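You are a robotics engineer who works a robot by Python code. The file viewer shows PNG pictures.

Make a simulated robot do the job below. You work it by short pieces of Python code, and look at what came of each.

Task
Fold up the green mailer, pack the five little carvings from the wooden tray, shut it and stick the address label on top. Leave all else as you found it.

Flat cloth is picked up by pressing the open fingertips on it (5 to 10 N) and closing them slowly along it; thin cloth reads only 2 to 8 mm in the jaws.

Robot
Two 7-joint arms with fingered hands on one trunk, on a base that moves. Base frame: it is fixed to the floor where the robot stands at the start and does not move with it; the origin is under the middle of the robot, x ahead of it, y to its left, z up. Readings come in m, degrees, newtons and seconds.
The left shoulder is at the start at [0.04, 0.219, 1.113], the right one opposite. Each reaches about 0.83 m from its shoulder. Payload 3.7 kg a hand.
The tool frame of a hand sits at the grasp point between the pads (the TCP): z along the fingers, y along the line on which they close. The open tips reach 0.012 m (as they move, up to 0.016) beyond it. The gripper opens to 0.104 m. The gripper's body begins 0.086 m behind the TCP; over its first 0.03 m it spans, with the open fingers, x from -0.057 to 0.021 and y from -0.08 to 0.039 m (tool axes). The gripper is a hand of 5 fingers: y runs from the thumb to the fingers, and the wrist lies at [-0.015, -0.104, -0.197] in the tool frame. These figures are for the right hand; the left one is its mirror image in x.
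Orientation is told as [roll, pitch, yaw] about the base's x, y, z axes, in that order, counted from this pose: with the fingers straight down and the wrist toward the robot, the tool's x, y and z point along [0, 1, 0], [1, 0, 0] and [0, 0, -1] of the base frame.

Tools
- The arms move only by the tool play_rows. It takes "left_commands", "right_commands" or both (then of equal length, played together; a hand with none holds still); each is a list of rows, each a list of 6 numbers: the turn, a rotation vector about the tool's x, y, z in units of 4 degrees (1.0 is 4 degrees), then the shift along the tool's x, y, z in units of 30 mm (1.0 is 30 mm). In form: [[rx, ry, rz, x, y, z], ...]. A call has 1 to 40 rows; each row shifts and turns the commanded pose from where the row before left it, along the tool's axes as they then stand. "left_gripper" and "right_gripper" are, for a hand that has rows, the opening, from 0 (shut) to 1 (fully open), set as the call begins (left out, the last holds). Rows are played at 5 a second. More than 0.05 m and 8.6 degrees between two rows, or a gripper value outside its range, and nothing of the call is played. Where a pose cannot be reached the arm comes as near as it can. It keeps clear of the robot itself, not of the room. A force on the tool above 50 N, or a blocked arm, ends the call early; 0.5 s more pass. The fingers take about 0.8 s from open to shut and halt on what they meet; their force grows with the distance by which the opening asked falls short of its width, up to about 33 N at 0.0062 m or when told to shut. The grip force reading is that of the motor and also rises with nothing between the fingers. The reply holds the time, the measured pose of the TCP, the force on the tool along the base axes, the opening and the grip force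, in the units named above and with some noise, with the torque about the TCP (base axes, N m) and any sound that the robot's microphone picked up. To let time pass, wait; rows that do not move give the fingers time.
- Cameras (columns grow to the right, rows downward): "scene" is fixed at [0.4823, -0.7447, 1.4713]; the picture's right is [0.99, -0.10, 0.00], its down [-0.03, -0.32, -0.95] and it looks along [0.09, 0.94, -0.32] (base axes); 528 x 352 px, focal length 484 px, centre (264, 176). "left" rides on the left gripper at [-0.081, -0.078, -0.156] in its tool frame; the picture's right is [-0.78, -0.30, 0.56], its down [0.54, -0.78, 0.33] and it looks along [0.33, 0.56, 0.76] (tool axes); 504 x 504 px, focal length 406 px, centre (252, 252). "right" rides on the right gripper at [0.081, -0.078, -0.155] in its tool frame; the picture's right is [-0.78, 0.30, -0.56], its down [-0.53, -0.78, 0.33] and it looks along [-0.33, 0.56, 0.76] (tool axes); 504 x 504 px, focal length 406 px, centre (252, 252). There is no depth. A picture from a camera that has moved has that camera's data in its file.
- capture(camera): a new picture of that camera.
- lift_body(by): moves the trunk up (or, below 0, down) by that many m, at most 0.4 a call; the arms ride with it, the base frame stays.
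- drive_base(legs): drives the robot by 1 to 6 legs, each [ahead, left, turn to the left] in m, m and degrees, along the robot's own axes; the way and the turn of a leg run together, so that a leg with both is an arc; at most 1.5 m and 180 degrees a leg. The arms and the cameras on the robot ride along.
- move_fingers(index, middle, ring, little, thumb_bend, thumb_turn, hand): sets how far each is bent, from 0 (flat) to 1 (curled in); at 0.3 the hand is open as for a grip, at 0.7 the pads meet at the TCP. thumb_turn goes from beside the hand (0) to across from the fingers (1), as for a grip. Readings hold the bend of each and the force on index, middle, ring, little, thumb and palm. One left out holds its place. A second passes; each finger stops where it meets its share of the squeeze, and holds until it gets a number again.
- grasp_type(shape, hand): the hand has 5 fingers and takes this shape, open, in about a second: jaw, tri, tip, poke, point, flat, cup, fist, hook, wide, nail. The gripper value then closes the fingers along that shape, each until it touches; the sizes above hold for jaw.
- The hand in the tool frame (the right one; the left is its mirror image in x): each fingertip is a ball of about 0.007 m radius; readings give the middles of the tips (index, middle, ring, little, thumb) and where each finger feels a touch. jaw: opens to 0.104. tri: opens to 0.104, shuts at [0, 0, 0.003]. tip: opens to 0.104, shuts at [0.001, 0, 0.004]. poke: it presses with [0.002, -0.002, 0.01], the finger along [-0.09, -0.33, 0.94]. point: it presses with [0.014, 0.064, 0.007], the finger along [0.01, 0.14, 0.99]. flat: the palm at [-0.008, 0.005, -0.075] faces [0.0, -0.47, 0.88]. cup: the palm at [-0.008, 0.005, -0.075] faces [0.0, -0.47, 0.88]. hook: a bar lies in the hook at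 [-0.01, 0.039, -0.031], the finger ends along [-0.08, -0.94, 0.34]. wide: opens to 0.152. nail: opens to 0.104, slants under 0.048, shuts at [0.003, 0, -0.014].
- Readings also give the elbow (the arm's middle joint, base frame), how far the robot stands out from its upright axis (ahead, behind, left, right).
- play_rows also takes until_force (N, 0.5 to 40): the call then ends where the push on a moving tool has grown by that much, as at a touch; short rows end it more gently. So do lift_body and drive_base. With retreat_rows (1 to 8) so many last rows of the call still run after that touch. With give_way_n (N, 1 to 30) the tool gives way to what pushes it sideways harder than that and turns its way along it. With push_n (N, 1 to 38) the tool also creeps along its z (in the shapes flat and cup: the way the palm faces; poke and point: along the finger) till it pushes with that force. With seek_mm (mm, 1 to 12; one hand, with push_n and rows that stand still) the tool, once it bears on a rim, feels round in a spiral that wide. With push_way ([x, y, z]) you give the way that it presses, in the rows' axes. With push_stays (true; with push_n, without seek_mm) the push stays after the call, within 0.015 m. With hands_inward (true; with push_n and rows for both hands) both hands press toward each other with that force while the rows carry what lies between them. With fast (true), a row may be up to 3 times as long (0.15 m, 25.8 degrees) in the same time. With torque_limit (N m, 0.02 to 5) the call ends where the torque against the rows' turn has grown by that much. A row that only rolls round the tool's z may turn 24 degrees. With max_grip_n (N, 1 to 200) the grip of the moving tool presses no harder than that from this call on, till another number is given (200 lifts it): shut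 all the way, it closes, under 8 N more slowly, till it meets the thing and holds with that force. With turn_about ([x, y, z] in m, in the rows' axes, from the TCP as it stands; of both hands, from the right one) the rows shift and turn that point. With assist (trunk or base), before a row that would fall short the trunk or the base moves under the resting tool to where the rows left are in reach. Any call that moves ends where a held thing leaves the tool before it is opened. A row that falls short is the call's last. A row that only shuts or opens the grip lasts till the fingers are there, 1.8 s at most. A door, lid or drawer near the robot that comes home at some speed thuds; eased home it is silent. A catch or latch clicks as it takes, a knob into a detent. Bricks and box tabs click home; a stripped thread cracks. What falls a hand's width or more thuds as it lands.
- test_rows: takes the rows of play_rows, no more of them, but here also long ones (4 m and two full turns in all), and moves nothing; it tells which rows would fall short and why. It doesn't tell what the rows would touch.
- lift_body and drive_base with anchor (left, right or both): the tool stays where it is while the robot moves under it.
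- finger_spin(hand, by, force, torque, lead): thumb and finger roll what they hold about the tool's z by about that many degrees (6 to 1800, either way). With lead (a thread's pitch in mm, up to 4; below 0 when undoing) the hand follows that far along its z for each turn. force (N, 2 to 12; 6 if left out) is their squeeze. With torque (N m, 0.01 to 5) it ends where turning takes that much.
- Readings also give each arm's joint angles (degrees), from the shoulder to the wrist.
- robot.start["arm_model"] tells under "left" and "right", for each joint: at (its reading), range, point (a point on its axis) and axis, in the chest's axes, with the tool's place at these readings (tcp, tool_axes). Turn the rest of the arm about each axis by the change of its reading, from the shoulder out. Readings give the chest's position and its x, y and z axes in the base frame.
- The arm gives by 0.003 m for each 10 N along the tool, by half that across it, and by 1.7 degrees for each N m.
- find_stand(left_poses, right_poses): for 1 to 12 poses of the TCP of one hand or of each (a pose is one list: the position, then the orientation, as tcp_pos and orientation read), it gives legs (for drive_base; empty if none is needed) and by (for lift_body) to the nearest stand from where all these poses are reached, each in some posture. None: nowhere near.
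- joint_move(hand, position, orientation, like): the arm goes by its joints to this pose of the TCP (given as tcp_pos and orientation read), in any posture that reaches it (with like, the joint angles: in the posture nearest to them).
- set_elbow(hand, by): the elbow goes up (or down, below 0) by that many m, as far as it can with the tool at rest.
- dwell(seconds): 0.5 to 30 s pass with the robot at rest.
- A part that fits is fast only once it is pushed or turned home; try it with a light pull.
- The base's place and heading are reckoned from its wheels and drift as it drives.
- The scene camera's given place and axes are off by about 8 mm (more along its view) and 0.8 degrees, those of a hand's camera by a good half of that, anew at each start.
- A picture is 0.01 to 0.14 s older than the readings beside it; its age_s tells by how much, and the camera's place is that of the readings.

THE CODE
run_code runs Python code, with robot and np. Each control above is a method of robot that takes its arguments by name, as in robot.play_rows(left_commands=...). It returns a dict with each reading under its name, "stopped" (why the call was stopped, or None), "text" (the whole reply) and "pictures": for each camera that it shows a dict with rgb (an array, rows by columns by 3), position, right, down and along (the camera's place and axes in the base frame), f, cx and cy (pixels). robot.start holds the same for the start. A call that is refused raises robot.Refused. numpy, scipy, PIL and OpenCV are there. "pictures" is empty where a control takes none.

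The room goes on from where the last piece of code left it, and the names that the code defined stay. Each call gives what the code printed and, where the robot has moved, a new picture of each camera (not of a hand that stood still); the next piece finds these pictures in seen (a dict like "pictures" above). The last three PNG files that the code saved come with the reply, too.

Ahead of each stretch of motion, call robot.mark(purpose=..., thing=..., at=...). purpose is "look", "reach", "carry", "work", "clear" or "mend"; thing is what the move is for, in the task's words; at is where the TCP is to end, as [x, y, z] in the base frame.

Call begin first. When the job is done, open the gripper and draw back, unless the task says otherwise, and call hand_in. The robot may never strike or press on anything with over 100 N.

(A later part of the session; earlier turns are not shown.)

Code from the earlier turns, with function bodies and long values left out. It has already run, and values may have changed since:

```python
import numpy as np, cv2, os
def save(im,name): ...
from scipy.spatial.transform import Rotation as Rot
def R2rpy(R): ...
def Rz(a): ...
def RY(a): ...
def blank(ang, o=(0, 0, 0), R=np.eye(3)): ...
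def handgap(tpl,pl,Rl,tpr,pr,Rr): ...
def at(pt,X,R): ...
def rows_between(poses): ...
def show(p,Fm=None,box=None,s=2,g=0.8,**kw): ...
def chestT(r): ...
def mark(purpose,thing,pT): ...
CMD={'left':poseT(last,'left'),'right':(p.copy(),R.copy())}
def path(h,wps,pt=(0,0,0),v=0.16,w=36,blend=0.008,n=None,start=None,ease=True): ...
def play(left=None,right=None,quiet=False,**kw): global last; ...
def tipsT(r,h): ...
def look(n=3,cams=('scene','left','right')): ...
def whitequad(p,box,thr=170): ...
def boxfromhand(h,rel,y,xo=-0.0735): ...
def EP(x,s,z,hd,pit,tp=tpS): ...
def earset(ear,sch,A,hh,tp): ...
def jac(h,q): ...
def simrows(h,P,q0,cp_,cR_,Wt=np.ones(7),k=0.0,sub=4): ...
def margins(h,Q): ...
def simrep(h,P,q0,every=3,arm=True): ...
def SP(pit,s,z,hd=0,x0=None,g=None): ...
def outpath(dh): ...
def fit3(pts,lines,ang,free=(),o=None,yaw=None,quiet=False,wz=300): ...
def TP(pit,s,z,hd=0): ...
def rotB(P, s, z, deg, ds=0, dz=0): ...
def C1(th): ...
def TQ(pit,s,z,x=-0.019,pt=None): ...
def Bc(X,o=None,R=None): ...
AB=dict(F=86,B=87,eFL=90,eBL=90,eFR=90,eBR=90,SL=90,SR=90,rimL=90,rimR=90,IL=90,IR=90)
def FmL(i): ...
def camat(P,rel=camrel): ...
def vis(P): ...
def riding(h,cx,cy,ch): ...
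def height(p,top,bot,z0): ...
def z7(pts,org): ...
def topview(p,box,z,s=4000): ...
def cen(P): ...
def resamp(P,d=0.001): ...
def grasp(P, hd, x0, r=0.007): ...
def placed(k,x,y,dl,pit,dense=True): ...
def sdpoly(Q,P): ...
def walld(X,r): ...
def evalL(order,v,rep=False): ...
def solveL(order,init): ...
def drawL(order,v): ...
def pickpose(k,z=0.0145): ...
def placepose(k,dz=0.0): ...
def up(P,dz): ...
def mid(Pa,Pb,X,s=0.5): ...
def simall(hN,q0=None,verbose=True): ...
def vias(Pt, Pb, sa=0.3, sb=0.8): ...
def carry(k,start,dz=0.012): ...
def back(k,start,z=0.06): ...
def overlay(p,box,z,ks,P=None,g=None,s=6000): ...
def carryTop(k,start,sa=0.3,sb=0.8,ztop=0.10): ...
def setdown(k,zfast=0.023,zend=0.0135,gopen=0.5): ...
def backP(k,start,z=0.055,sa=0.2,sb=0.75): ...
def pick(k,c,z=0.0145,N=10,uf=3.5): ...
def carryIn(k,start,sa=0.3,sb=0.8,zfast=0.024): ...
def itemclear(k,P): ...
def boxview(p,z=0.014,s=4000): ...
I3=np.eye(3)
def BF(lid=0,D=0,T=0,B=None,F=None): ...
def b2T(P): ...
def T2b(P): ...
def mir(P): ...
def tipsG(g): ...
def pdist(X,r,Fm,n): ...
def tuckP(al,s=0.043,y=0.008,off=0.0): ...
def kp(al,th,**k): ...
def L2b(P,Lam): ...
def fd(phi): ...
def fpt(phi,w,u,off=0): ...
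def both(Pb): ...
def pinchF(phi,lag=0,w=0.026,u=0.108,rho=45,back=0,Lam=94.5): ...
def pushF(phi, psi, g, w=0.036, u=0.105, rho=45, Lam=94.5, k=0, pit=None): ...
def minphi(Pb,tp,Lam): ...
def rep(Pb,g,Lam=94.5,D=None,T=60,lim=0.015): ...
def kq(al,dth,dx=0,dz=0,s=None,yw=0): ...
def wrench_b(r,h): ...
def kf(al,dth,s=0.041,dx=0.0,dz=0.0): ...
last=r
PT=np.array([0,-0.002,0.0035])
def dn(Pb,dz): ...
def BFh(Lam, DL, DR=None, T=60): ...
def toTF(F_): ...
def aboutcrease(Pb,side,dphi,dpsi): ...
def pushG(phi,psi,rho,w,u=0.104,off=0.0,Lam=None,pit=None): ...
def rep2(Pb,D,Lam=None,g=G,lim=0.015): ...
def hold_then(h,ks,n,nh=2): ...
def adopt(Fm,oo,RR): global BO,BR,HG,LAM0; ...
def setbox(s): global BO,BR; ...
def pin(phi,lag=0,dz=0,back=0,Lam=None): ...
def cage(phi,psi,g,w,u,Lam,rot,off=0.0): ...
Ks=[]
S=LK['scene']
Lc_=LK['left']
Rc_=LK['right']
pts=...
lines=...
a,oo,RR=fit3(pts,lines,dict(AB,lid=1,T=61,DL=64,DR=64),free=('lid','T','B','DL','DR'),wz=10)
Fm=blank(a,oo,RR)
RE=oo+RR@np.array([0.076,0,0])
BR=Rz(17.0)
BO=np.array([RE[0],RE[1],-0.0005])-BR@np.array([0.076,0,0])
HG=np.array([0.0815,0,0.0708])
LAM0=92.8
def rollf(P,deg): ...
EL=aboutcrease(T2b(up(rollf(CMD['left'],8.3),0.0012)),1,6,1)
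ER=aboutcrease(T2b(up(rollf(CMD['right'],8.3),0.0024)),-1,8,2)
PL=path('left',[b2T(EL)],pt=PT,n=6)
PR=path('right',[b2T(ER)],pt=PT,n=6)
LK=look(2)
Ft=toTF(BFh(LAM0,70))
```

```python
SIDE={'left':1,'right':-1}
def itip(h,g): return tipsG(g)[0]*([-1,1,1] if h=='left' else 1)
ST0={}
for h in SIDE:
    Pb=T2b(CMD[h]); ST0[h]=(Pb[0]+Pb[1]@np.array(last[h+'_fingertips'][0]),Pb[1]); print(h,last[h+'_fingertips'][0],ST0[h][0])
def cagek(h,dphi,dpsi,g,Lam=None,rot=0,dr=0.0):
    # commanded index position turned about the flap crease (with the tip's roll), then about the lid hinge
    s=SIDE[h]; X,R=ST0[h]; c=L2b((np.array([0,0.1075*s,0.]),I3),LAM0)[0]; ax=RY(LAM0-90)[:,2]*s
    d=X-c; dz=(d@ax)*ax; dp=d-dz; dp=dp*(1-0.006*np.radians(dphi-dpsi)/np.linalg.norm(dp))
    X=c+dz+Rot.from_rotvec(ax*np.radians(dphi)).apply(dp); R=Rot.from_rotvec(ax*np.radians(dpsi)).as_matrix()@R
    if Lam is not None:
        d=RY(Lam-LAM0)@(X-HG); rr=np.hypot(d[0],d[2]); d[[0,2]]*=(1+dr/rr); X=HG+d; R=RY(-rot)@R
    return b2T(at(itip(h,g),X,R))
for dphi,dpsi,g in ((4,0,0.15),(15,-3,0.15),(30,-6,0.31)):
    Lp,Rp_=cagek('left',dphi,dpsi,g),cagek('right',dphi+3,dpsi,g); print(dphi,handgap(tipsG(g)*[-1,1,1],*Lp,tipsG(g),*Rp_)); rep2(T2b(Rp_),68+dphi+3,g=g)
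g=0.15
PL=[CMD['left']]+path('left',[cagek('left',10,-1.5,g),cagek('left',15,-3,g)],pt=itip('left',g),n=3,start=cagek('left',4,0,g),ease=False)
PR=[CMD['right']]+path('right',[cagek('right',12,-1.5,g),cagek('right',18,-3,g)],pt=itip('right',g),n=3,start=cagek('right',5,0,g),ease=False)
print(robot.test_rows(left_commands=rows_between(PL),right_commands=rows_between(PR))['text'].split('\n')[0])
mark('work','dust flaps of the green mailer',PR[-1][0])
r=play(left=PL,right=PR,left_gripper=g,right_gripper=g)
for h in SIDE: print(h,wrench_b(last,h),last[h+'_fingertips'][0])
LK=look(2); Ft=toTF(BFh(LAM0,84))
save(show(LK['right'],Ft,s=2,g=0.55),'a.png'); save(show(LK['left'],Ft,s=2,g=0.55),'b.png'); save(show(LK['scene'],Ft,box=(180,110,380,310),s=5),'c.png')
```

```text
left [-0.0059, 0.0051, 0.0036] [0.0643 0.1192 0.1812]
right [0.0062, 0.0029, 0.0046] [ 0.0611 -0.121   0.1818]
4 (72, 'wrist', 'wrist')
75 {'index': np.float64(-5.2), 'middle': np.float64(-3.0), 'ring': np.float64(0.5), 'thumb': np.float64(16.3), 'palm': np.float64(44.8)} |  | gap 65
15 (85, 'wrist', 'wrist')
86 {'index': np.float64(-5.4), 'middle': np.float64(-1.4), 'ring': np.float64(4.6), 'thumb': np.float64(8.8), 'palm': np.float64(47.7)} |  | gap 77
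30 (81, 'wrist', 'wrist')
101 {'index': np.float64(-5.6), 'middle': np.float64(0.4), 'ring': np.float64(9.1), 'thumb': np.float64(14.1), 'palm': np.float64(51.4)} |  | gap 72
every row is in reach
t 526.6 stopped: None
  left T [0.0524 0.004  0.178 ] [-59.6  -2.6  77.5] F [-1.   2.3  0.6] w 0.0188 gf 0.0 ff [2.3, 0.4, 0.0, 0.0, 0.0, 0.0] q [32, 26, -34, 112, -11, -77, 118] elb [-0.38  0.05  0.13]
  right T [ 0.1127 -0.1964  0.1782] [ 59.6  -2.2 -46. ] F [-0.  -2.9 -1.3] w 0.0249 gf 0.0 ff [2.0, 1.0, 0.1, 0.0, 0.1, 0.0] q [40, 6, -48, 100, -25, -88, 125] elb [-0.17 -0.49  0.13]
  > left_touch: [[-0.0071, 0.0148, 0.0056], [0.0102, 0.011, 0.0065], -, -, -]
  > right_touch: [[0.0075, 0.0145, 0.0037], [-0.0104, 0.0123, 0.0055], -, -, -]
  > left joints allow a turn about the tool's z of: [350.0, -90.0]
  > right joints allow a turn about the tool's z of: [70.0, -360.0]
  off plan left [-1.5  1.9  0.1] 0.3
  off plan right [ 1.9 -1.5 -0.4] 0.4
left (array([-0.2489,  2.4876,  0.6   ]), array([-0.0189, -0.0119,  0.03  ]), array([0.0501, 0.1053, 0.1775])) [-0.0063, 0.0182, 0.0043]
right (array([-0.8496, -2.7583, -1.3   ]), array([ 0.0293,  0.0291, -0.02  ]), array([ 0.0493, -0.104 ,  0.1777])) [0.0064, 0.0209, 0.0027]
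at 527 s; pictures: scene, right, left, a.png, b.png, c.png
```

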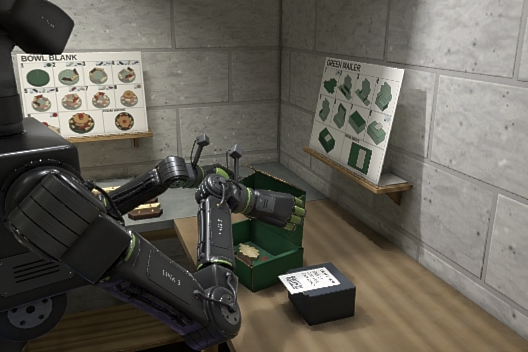

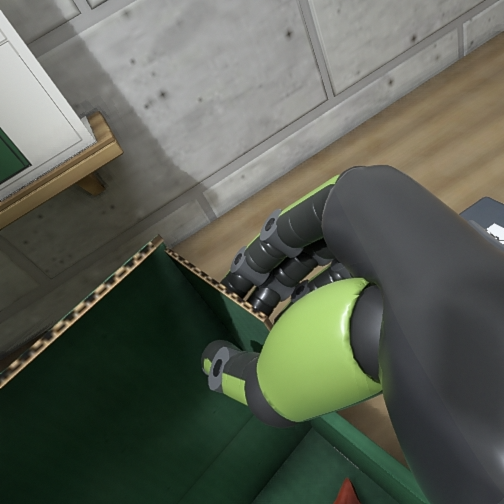

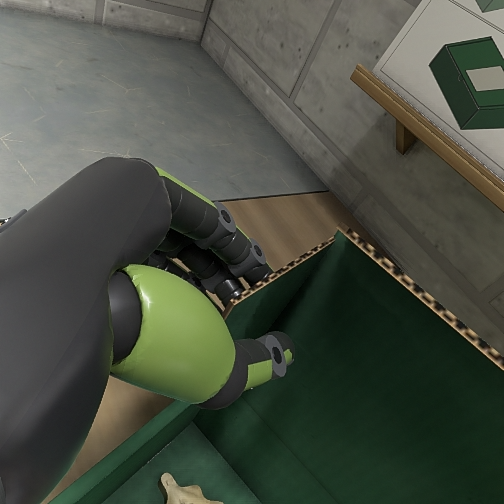

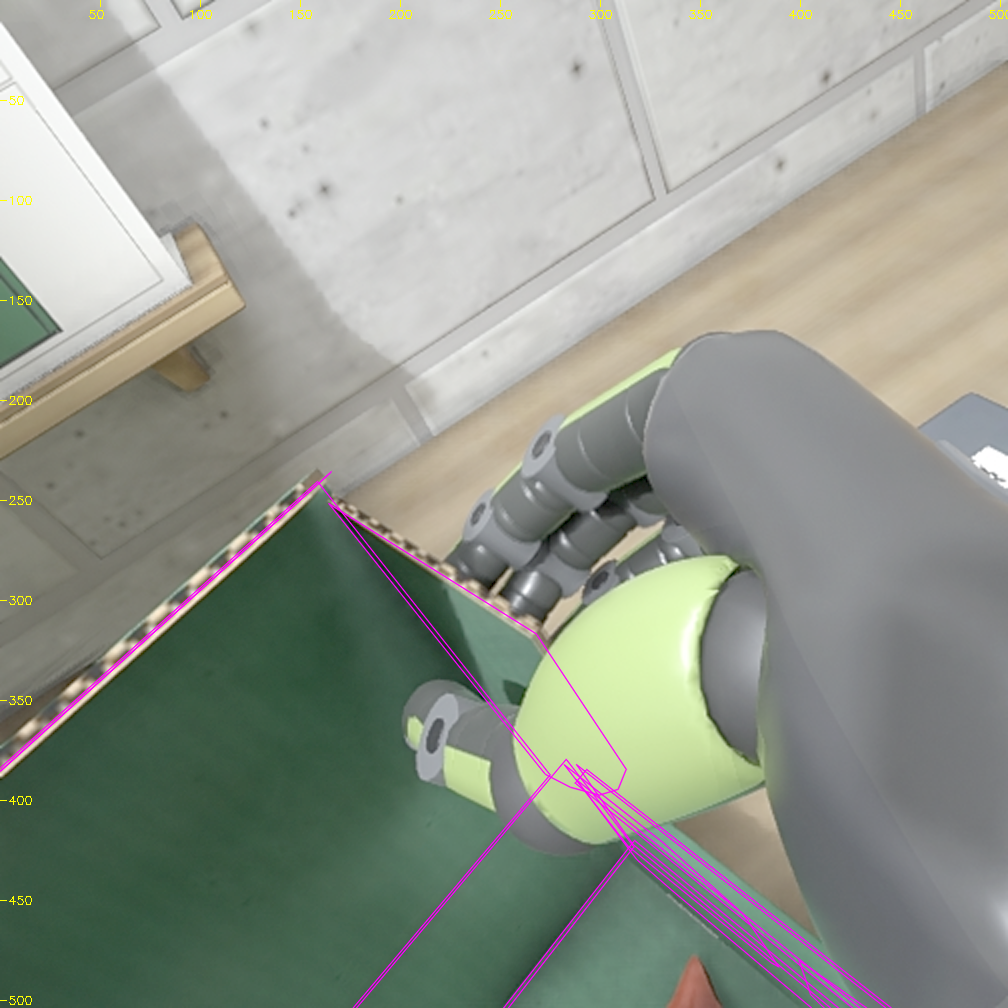

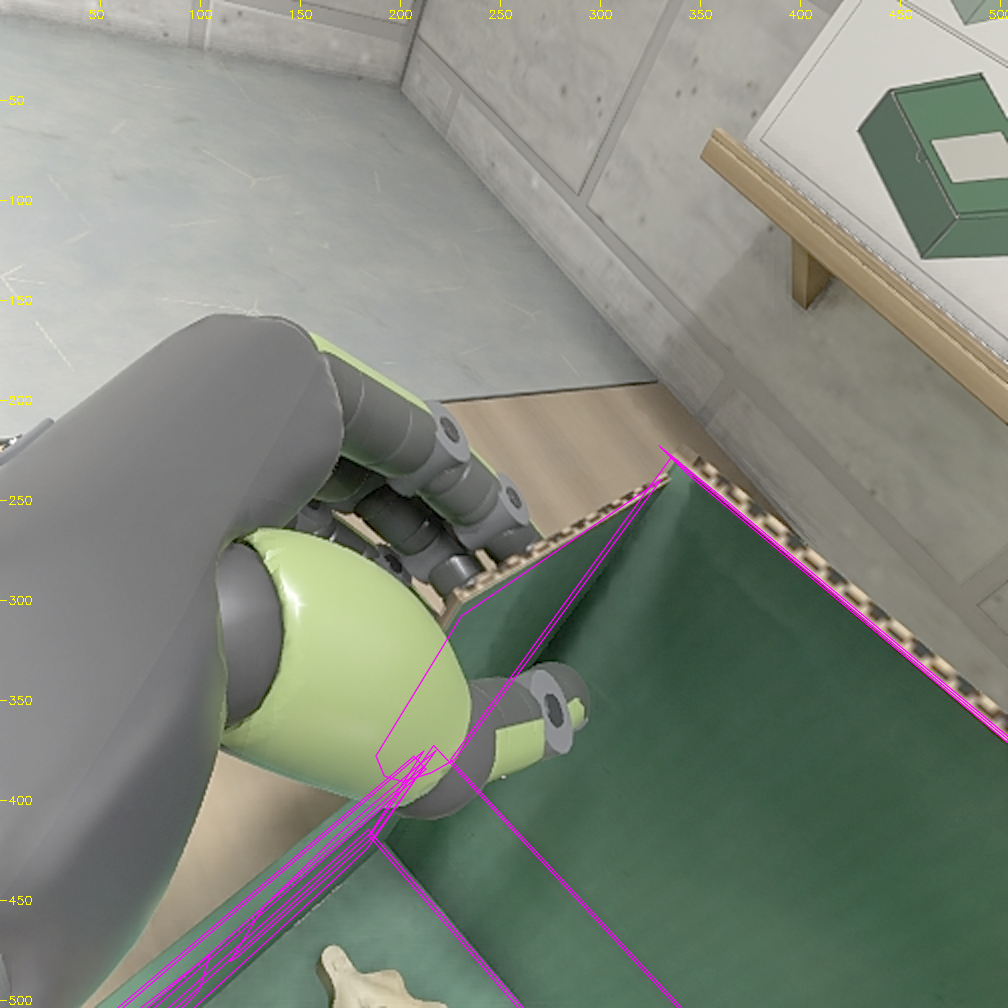

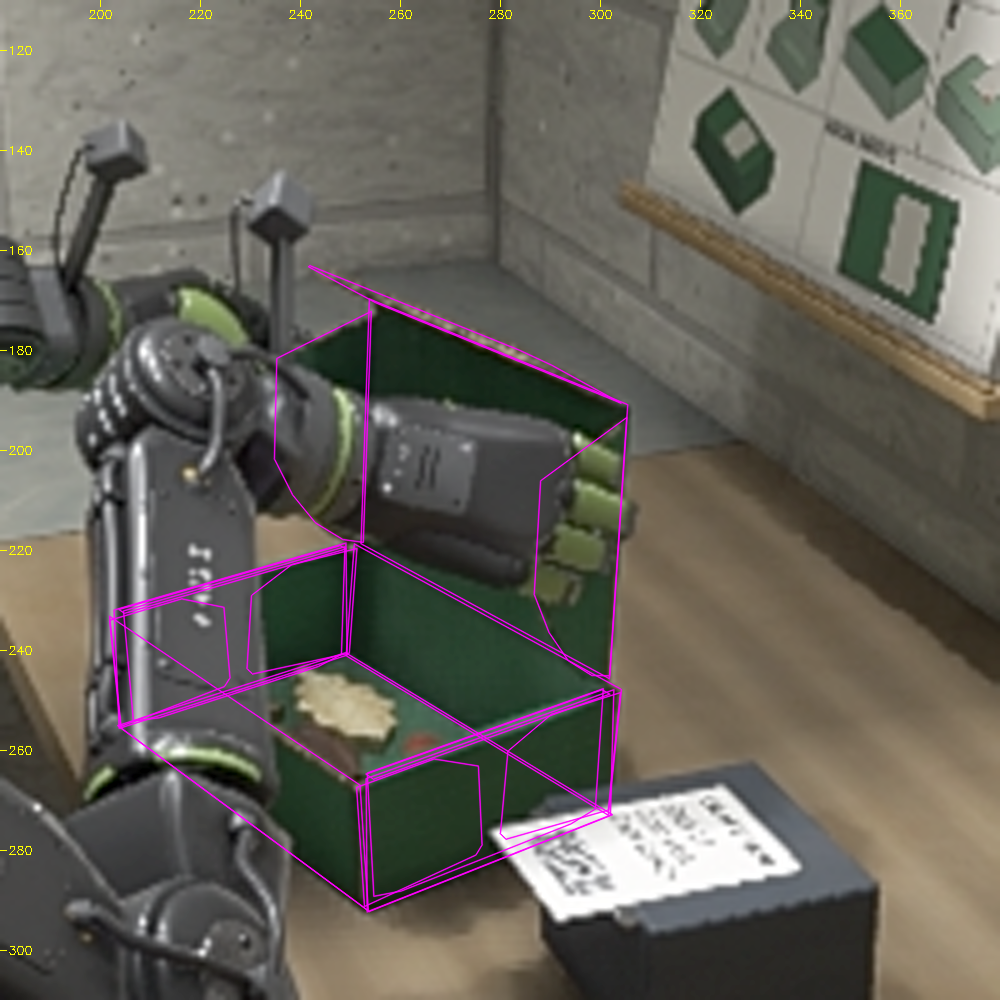

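```python
g=0.30
PL=[CMD['left']]+path('left',[cagek('left',30,-5,g),cagek('left',38,-6,g)],pt=itip('left',g),n=3,start=cagek('left',20,-3.5,g),ease=False)
PR=[CMD['right']]+path('right',[cagek('right',32,-5,g),cagek('right',40,-6,g)],pt=itip('right',g),n=3,start=cagek('right',23,-3.5,g),ease=False)
print(handgap(tipsG(g)*[-1,1,1],*PL[-1],tipsG(g),*PR[-1]))
print(robot.test_rows(left_commands=rows_between(PL),right_commands=rows_between(PR))['text'].split('\n')[0])
mark('work','dust flaps of the green mailer',PR[-1][0])
r=play(left=PL,right=PR,left_gripper=g,right_gripper=g)
for h in SIDE: print(h,wrench_b(last,h),last[h+'_fingertips'][0],T2b((tipsT(last,h)[0],I3))[0])
LK=look(2); Ft=toTF(BFh(LAM0,98))
save(show(LK['right'],Ft,s=2,g=0.55),'a.png'); save(show(LK['left'],Ft,s=2,g=0.55),'b.png'); save(show(LK['scene'],Ft,box=(180,110,380,310),s=5),'c.png')
```

```text
(77, 'wrist', 'wrist')
every row is in reach
t 528.9 stopped: None
  left T [ 0.0556 -0.0127  0.1764] [-59.5  -2.4  74.8] F [-1.5  4.3  0.9] w 0.0318 gf 0.1 ff [4.1, 0.1, 0.0, 0.0, 0.1, 0.0] q [32, 25, -34, 112, -10, -76, 116] elb [-0.38  0.05  0.13]
  right T [ 0.1064 -0.182   0.18  ] [ 60.   -1.9 -43. ] F [ 1.7 -5.1  1.8] w 0.0337 gf 0.2 ff [4.2, 0.1, 0.0, 0.0, 0.0, 0.0] q [40, 5, -48, 100, -24, -86, 124] elb [-0.17 -0.49  0.13]
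  > left_touch: [[-0.0088, 0.024, 0.0092], -, -, -, -]
  > right_touch: [[0.0081, 0.0246, 0.0084], -, -, -, -]
  > left joints allow a turn about the tool's z of: [350.0, -100.0]
  > right joints allow a turn about the tool's z of: [60.0, -360.0]
  off plan left [-0.5  0.  -1.1] 0.4
  off plan right [ 1.9 -1.7  1.8] 0.5
left (array([-0.1735,  4.5453,  0.9   ]), array([-0.0068,  0.0275,  0.09  ]), array([0.0483, 0.0884, 0.1759])) [-0.0059, 0.0264, 0.0043] [0.068  0.107  0.1799]
right (array([ 0.1536, -5.3513,  1.8   ]), array([ 0.0257, -0.0155, -0.1   ]), array([ 0.0475, -0.0884,  0.1795])) [0.0052, 0.0259, 0.0047] [ 0.0662 -0.1074  0.1825]
at 529 s; pictures: scene, right, left, a.png, b.png, c.png
```

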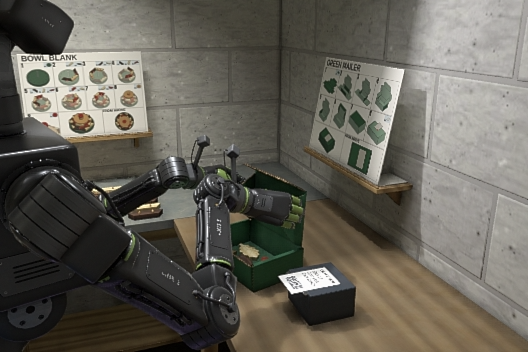

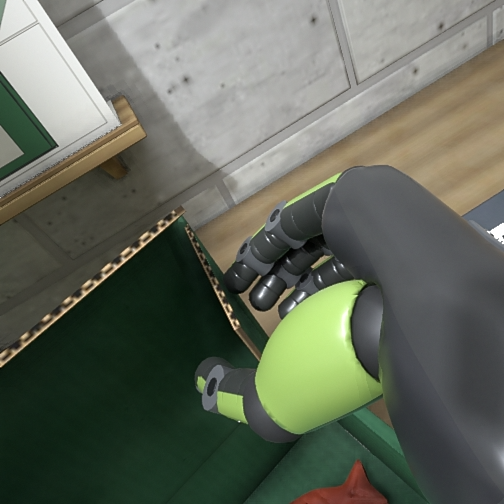

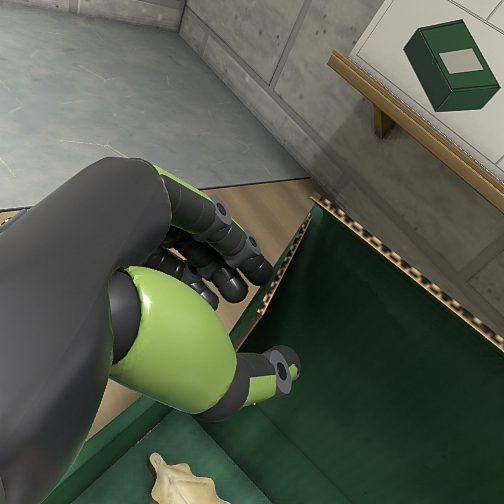

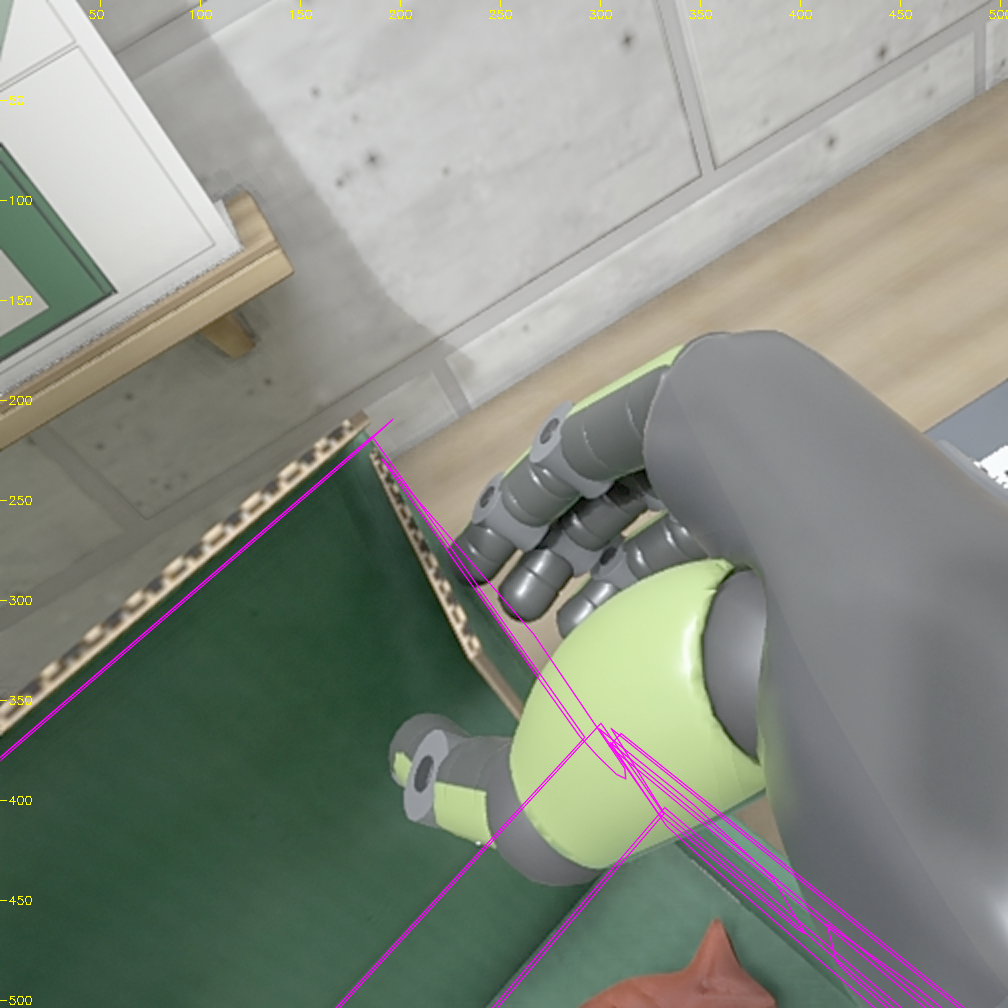

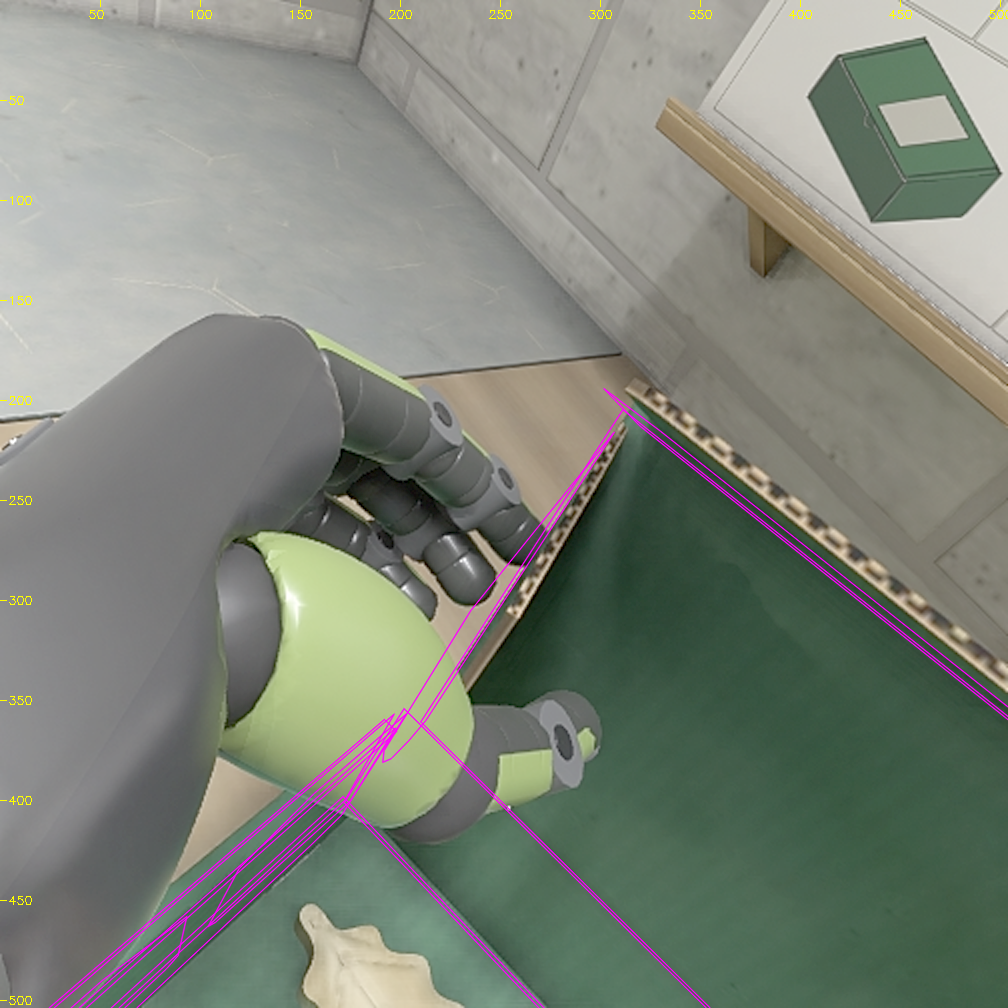

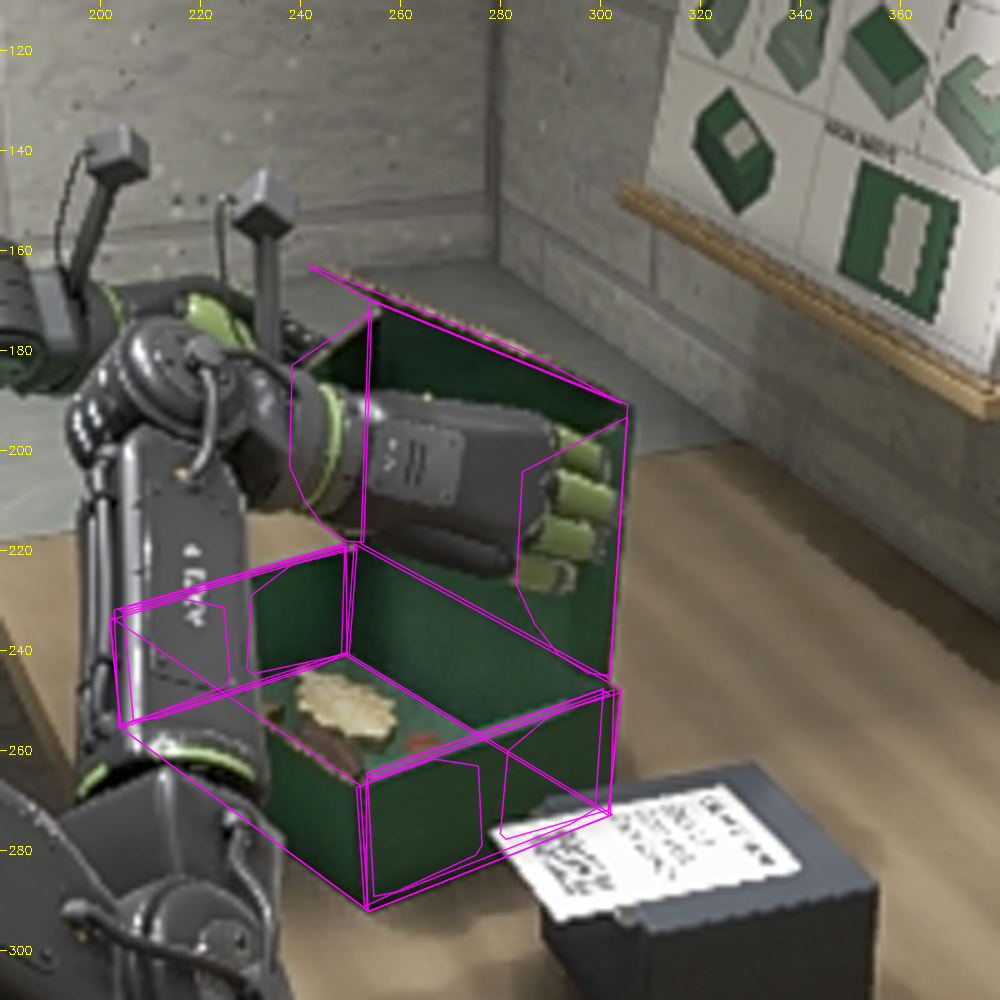

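```python
DP={'left':38,'right':40}
def dk(h,dL,rot,dr,dd=0): return cagek(h,DP[h]+dd,-6,g,Lam=LAM0-dL,rot=rot,dr=dr)
KD=[(2,0.5,-0.003),(10,3,-0.006),(20,7,-0.008),(30,11,-0.009),(40,15,-0.009),(48,19,-0.009)]
for dL,rot,dr in KD: rep2(T2b(dk('right',dL,rot,dr)),106,94.5-dL,g=g,lim=0.02)
cp,cR=chestT(last)
for h in SIDE: simrep(h,[CMD[h]]+[dk(h,*k) for k in KD],last[h+'_joint angles'],every=2)
PL=path('left',[dk('left',*k) for k in KD[:3]],pt=itip('left',g),n=8,blend=0.002); PR=path('right',[dk('right',*k) for k in KD[:3]],pt=itip('right',g),n=8,blend=0.002)
print(robot.test_rows(left_commands=rows_between(PL),right_commands=rows_between(PR))['text'].split('\n')[0])
mark('work','lid of the green mailer',PR[-1][0])
r=play(left=PL,right=PR)
for h in SIDE: print(h,wrench_b(last,h),last[h+'_fingertips'][0],T2b((tipsT(last,h)[0],I3))[0])
LK=look(2); Ft=toTF(BFh(75,104))
save(show(LK['right'],Ft,s=2,g=0.55),'a.png'); save(show(LK['left'],Ft,s=2,g=0.55),'b.png'); save(show(LK['scene'],Ft,box=(180,110,380,310),s=5),'c.png')
```

```text
106 {'index': np.float64(-5.8), 'middle': np.float64(0.6), 'ring': np.float64(9.8), 'thumb': np.float64(12.7), 'palm': np.float64(52.9)} | lid:index 18 | gap 67
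106 {'index': np.float64(-6.0), 'middle': np.float64(0.8), 'ring': np.float64(10.4), 'thumb': np.float64(12.1), 'palm': np.float64(51.7)} | lid:index 18 | gap 67
106 {'index': np.float64(-6.1), 'middle': np.float64(1.0), 'ring': np.float64(10.9), 'thumb': np.float64(11.1), 'palm': np.float64(51.3)} | lid:index 17 | gap 67
106 {'index': np.float64(-6.2), 'middle': np.float64(1.3), 'ring': np.float64(11.5), 'thumb': np.float64(10.1), 'palm': np.float64(51.7)} | lid:index 17 | gap 67
106 {'index': np.float64(-6.2), 'middle': np.float64(1.7), 'ring': np.float64(12.1), 'thumb': np.float64(9.8), 'palm': np.float64(52.4)} | lid:index 17 | gap 67
106 {'index': np.float64(-6.2), 'middle': np.float64(1.9), 'ring': np.float64(12.5), 'thumb': np.float64(10.1), 'palm': np.float64(52.6)} | lid:index 17 T:thumb 15 eFR:little 16 SR:little 9 rimR:little 9 IR:little 13 | gap 67
   0 [32, 25, -34, 112, -10, -76, 116] m 32 err 2 ('bench', 189, array([-0.38,  0.05,  0.12]))
   2 [27, 26, -34, 115, -14, -72, 120] m 29 err 0 ('table', 182, array([-0.4 ,  0.05,  0.11]))
   4 [17, 28, -36, 117, -29, -63, 130] m 27 err 0 ('table', 152, array([-0.45,  0.04,  0.09]))
   6 [8, 27, -36, 114, -48, -54, 143] m 29 err 0 ('table', 119, array([-0.49,  0.03,  0.08]))
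   6 [8, 27, -36, 114, -48, -54, 143] m 29 err 0 ('table', 119, array([-0.49,  0.03,  0.08]))
   0 [40, 5, -48, 100, -24, -86, 124] m 28 err 5 ('table', 86, array([-0.17, -0.49,  0.13]))
   2 [37, 7, -51, 102, -29, -85, 127] m 30 err 0 ('table', 81, array([-0.18, -0.5 ,  0.12]))
   4 [30, 10, -57, 105, -41, -80, 137] m 33 err 0 ('table', 81, array([-0.21, -0.53,  0.09]))
   6 [25, 12, -62, 102, -55, -76, 149] m 23 err 0 ('table', 85, array([-0.23, -0.55,  0.08]))
   6 [25, 12, -62, 102, -55, -76, 149] m 23 err 0 ('table', 85, array([-0.23, -0.55,  0.08]))
every row is in reach
t 531.6 stopped: None
  left T [ 0.0232 -0.0223  0.1554] [-65.6  -6.2  74.9] F [0.  0.5 0.3] w 0.0312 gf 0.1 ff [1.0, 0.0, 0.0, 0.0, 0.0, 0.0] q [22, 27, -35, 117, -22, -68, 124] elb [-0.43  0.05  0.1 ]
  right T [ 0.0742 -0.1913  0.1558] [ 66.   -5.7 -43. ] F [-0.2 -0.5  0.1] w 0.0329 gf 0.1 ff [1.0, 0.1, 0.0, 0.0, 0.0, 0.0] q [33, 9, -54, 105, -34, -82, 132] elb [-0.19 -0.52  0.11]
  > left_touch: [[-0.0085, 0.0183, 0.0067], -, -, -, -]
  > right_touch: [[0.0077, 0.0173, 0.0067], -, -, -, -]
  > left joints allow a turn about the tool's z of: [190.0, -110.0]
  > right joints allow a turn about the tool's z of: [60.0, -220.0]
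  off plan left [-1.8 -0.1 -1.1] 0.3
  off plan right [ 0.5 -1.6 -0.4] 0.1
left (array([0.1731, 0.4796, 0.3   ]), array([0.0137, 0.0034, 0.04  ]), array([0.0146, 0.0886, 0.1549])) [-0.0058, 0.0225, 0.0033] [0.0309 0.1044 0.1613]
right (array([-0.3443, -0.3761,  0.1   ]), array([ 0.0171, -0.0103, -0.04  ]), array([ 0.0139, -0.0878,  0.1553])) [0.0069, 0.0226, 0.0038] [ 0.0304 -0.1038  0.1623]
at 532 s; pictures: scene, right, left, a.png, b.png, c.png
```

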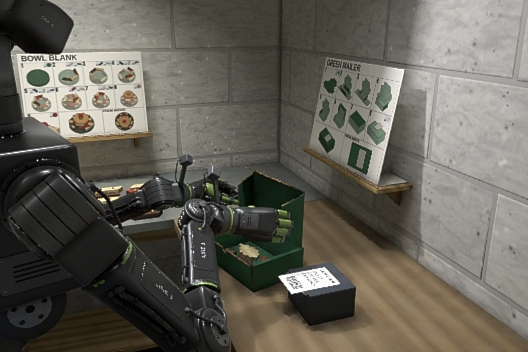

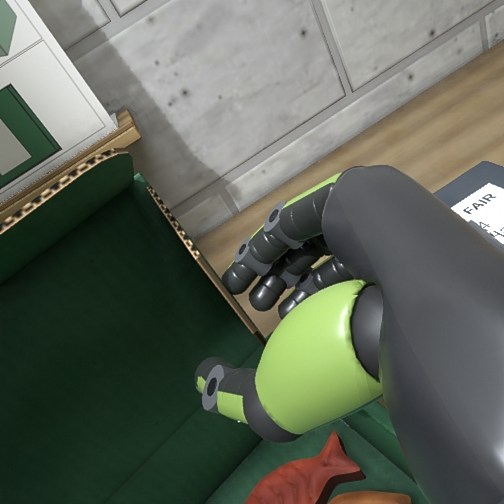

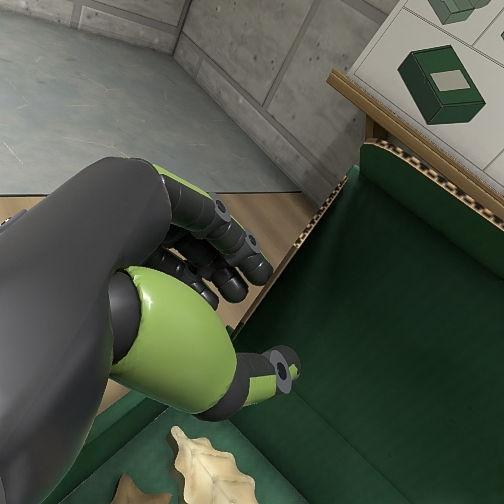

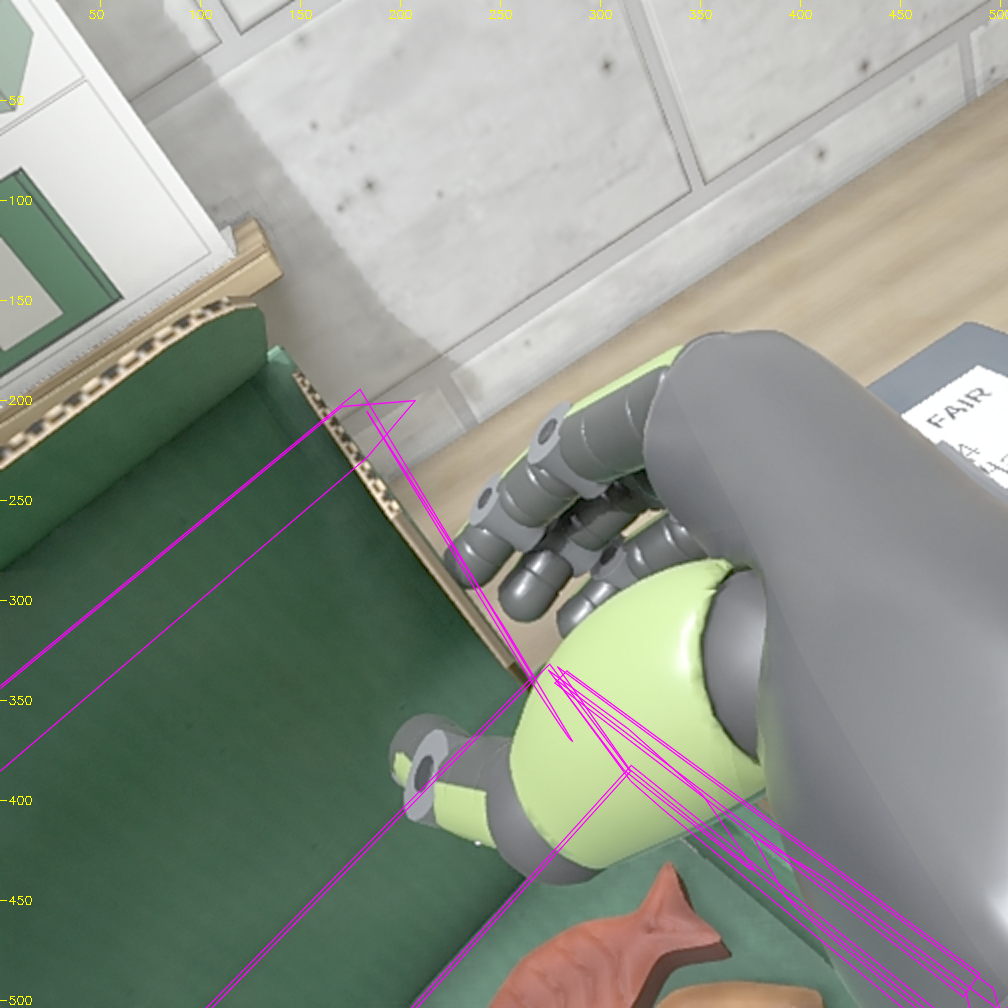

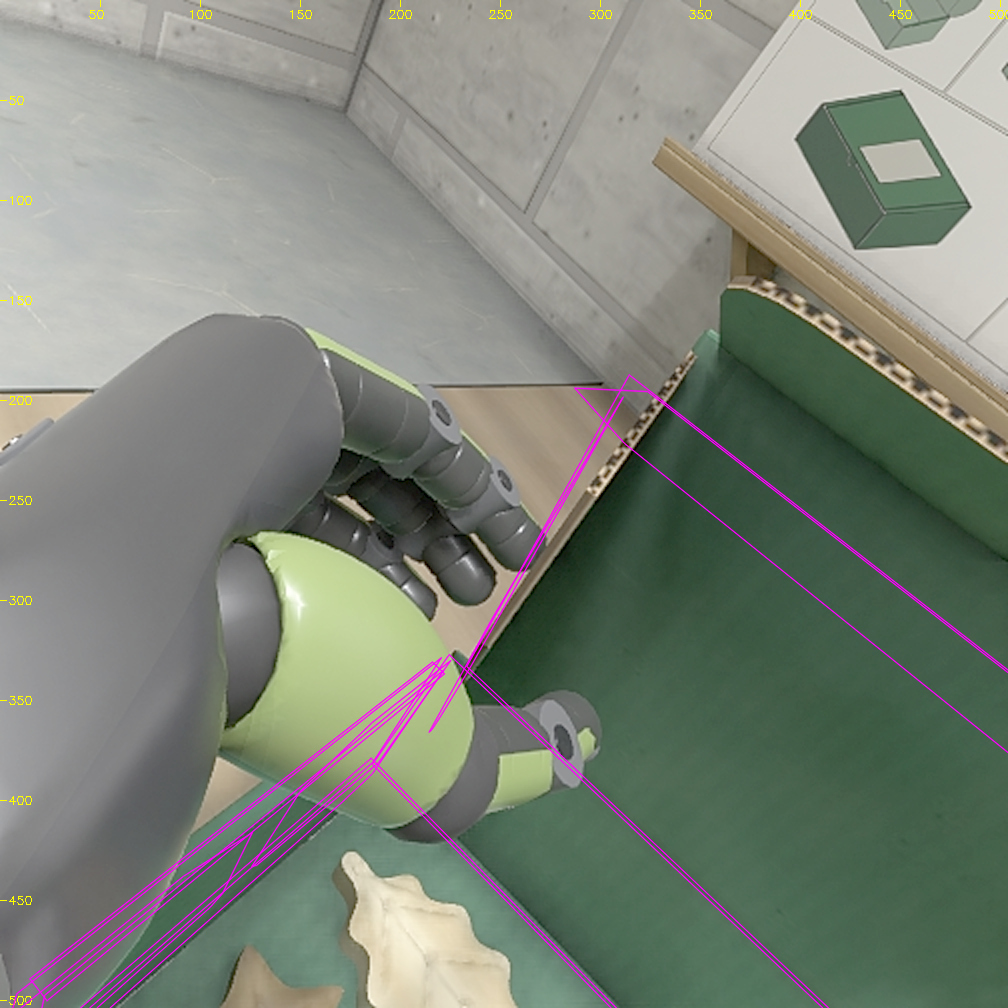

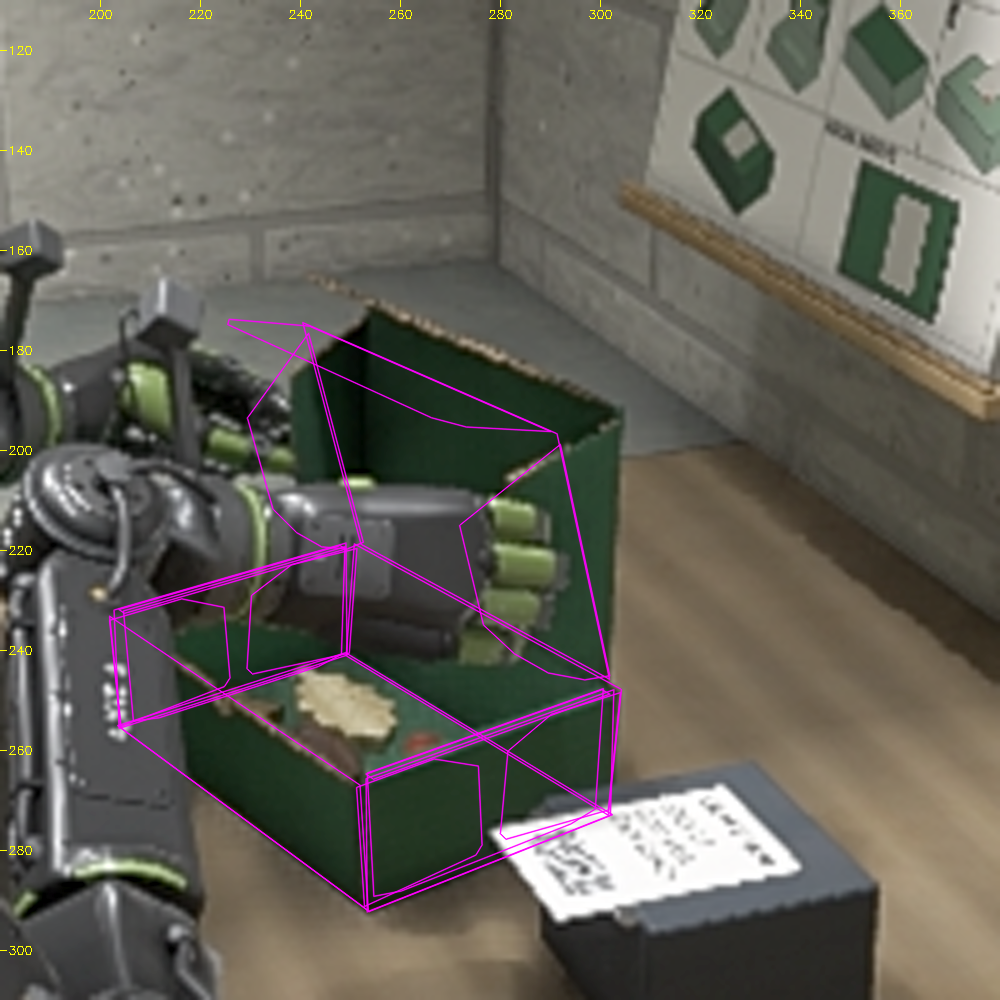

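```python
S=LK['scene']; Lc_=LK['left']; Rc_=LK['right']
pts=[(Rc_,'DR',(0.283,-0.1075),(147.5,186.5)),(Rc_,'DR',(0.263,-0.166),(197.5,255)),(Lc_,'DL',(0.283,0.1075),(346.5,177)),(Lc_,'DL',(0.263,0.166),(295.5,246.5)),(Lc_,'DL',(0.205,0.166),(243,323)),
     (S,'F',(-0.144,-0.1155),(251.6,267)),(S,'F',(-0.076,-0.1155),(253.5,292)),(S,'lid',(0.29,-0.1075),(304.3,192)),(S,'DR',(0.263,-0.166),(281.5,206))]
lines=[(Rc_,'DR',(0.205,-0.166),(0.263,-0.166),[(250,325)]),
       (Rc_,'base',(0.075,-0.1,0.001),(0.075,0.1,0.001),[(208,502),(262,441)]),(Lc_,'base',(0.075,-0.1,0.001),(0.075,0.1,0.001),[(228,420),(308,495)]),
       (Rc_,'T',(0.353,-0.08),(0.353,0.08),[(10,222),(80,169)]),(Lc_,'T',(0.353,-0.08),(0.353,0.08),[(420,162),(495,218)])]
a,oo,RR=fit3(pts,lines,dict(AB,lid=3,T=61,DL=100,DR=100),free=('lid','T','B','DL','DR'),wz=300)
Fm=blank(a,oo,RR); save(show(Rc_,Fm,box=(100,140,340,400),s=4,g=0.5),'a.png'); save(show(Lc_,Fm,box=(170,130,410,390),s=4,g=0.5),'b.png')
for h,n in (('left','DL'),('right','DR')):
    Rp,t=Fm[n]; Lc=(tipsT(last,h)-t)@Rp; print(h,'tips u,w,n',np.round(np.c_[Lc[:,0]-0.145,abs(Lc[:,1])-0.1075,Lc[:,2]],4))
Rp,t=Fm['lid']; print(T2b((t+Rp@np.array([0.145,0,0]),I3))[0],T2b((t+Rp@np.array([0.29,0,0]),I3))[0])
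```

```text
fit o [ 0.036  -0.1103  0.0007] yaw,pitch,roll [16.7 -0.9 -0. ] {'lid': 10.4, 'T': 59.5, 'B': 78.7, 'DL': 100.8, 'DR': 101.4} res [ 1.2 -1.   0.4  0.9 -1.5 -0.7  0.7 -0.7 -0.4  0.1 -0.4  0.  -0.3 -0.   1.6 -0.7  2.8 -0.6 -0.  -2.  -0.9 -0.7  3.3 -0.7  0.   1.3 -0.7]
left tips u,w,n [[ 0.0921  0.059  -0.0074]
 [ 0.076   0.0622 -0.0134]
 [ 0.0633  0.0679 -0.0212]
 [ 0.055   0.0796 -0.0355]
 [ 0.0828  0.0913  0.0235]]
right tips u,w,n [[ 0.093   0.0581 -0.0086]
 [ 0.0764  0.0622 -0.0158]
 [ 0.0636  0.0687 -0.0228]
 [ 0.0553  0.08   -0.0363]
 [ 0.0826  0.0905  0.0233]]
[0.0896 0.0003 0.0692] [0.0896 0.0004 0.2142]
at 532 s; pictures: a.png, b.png
```

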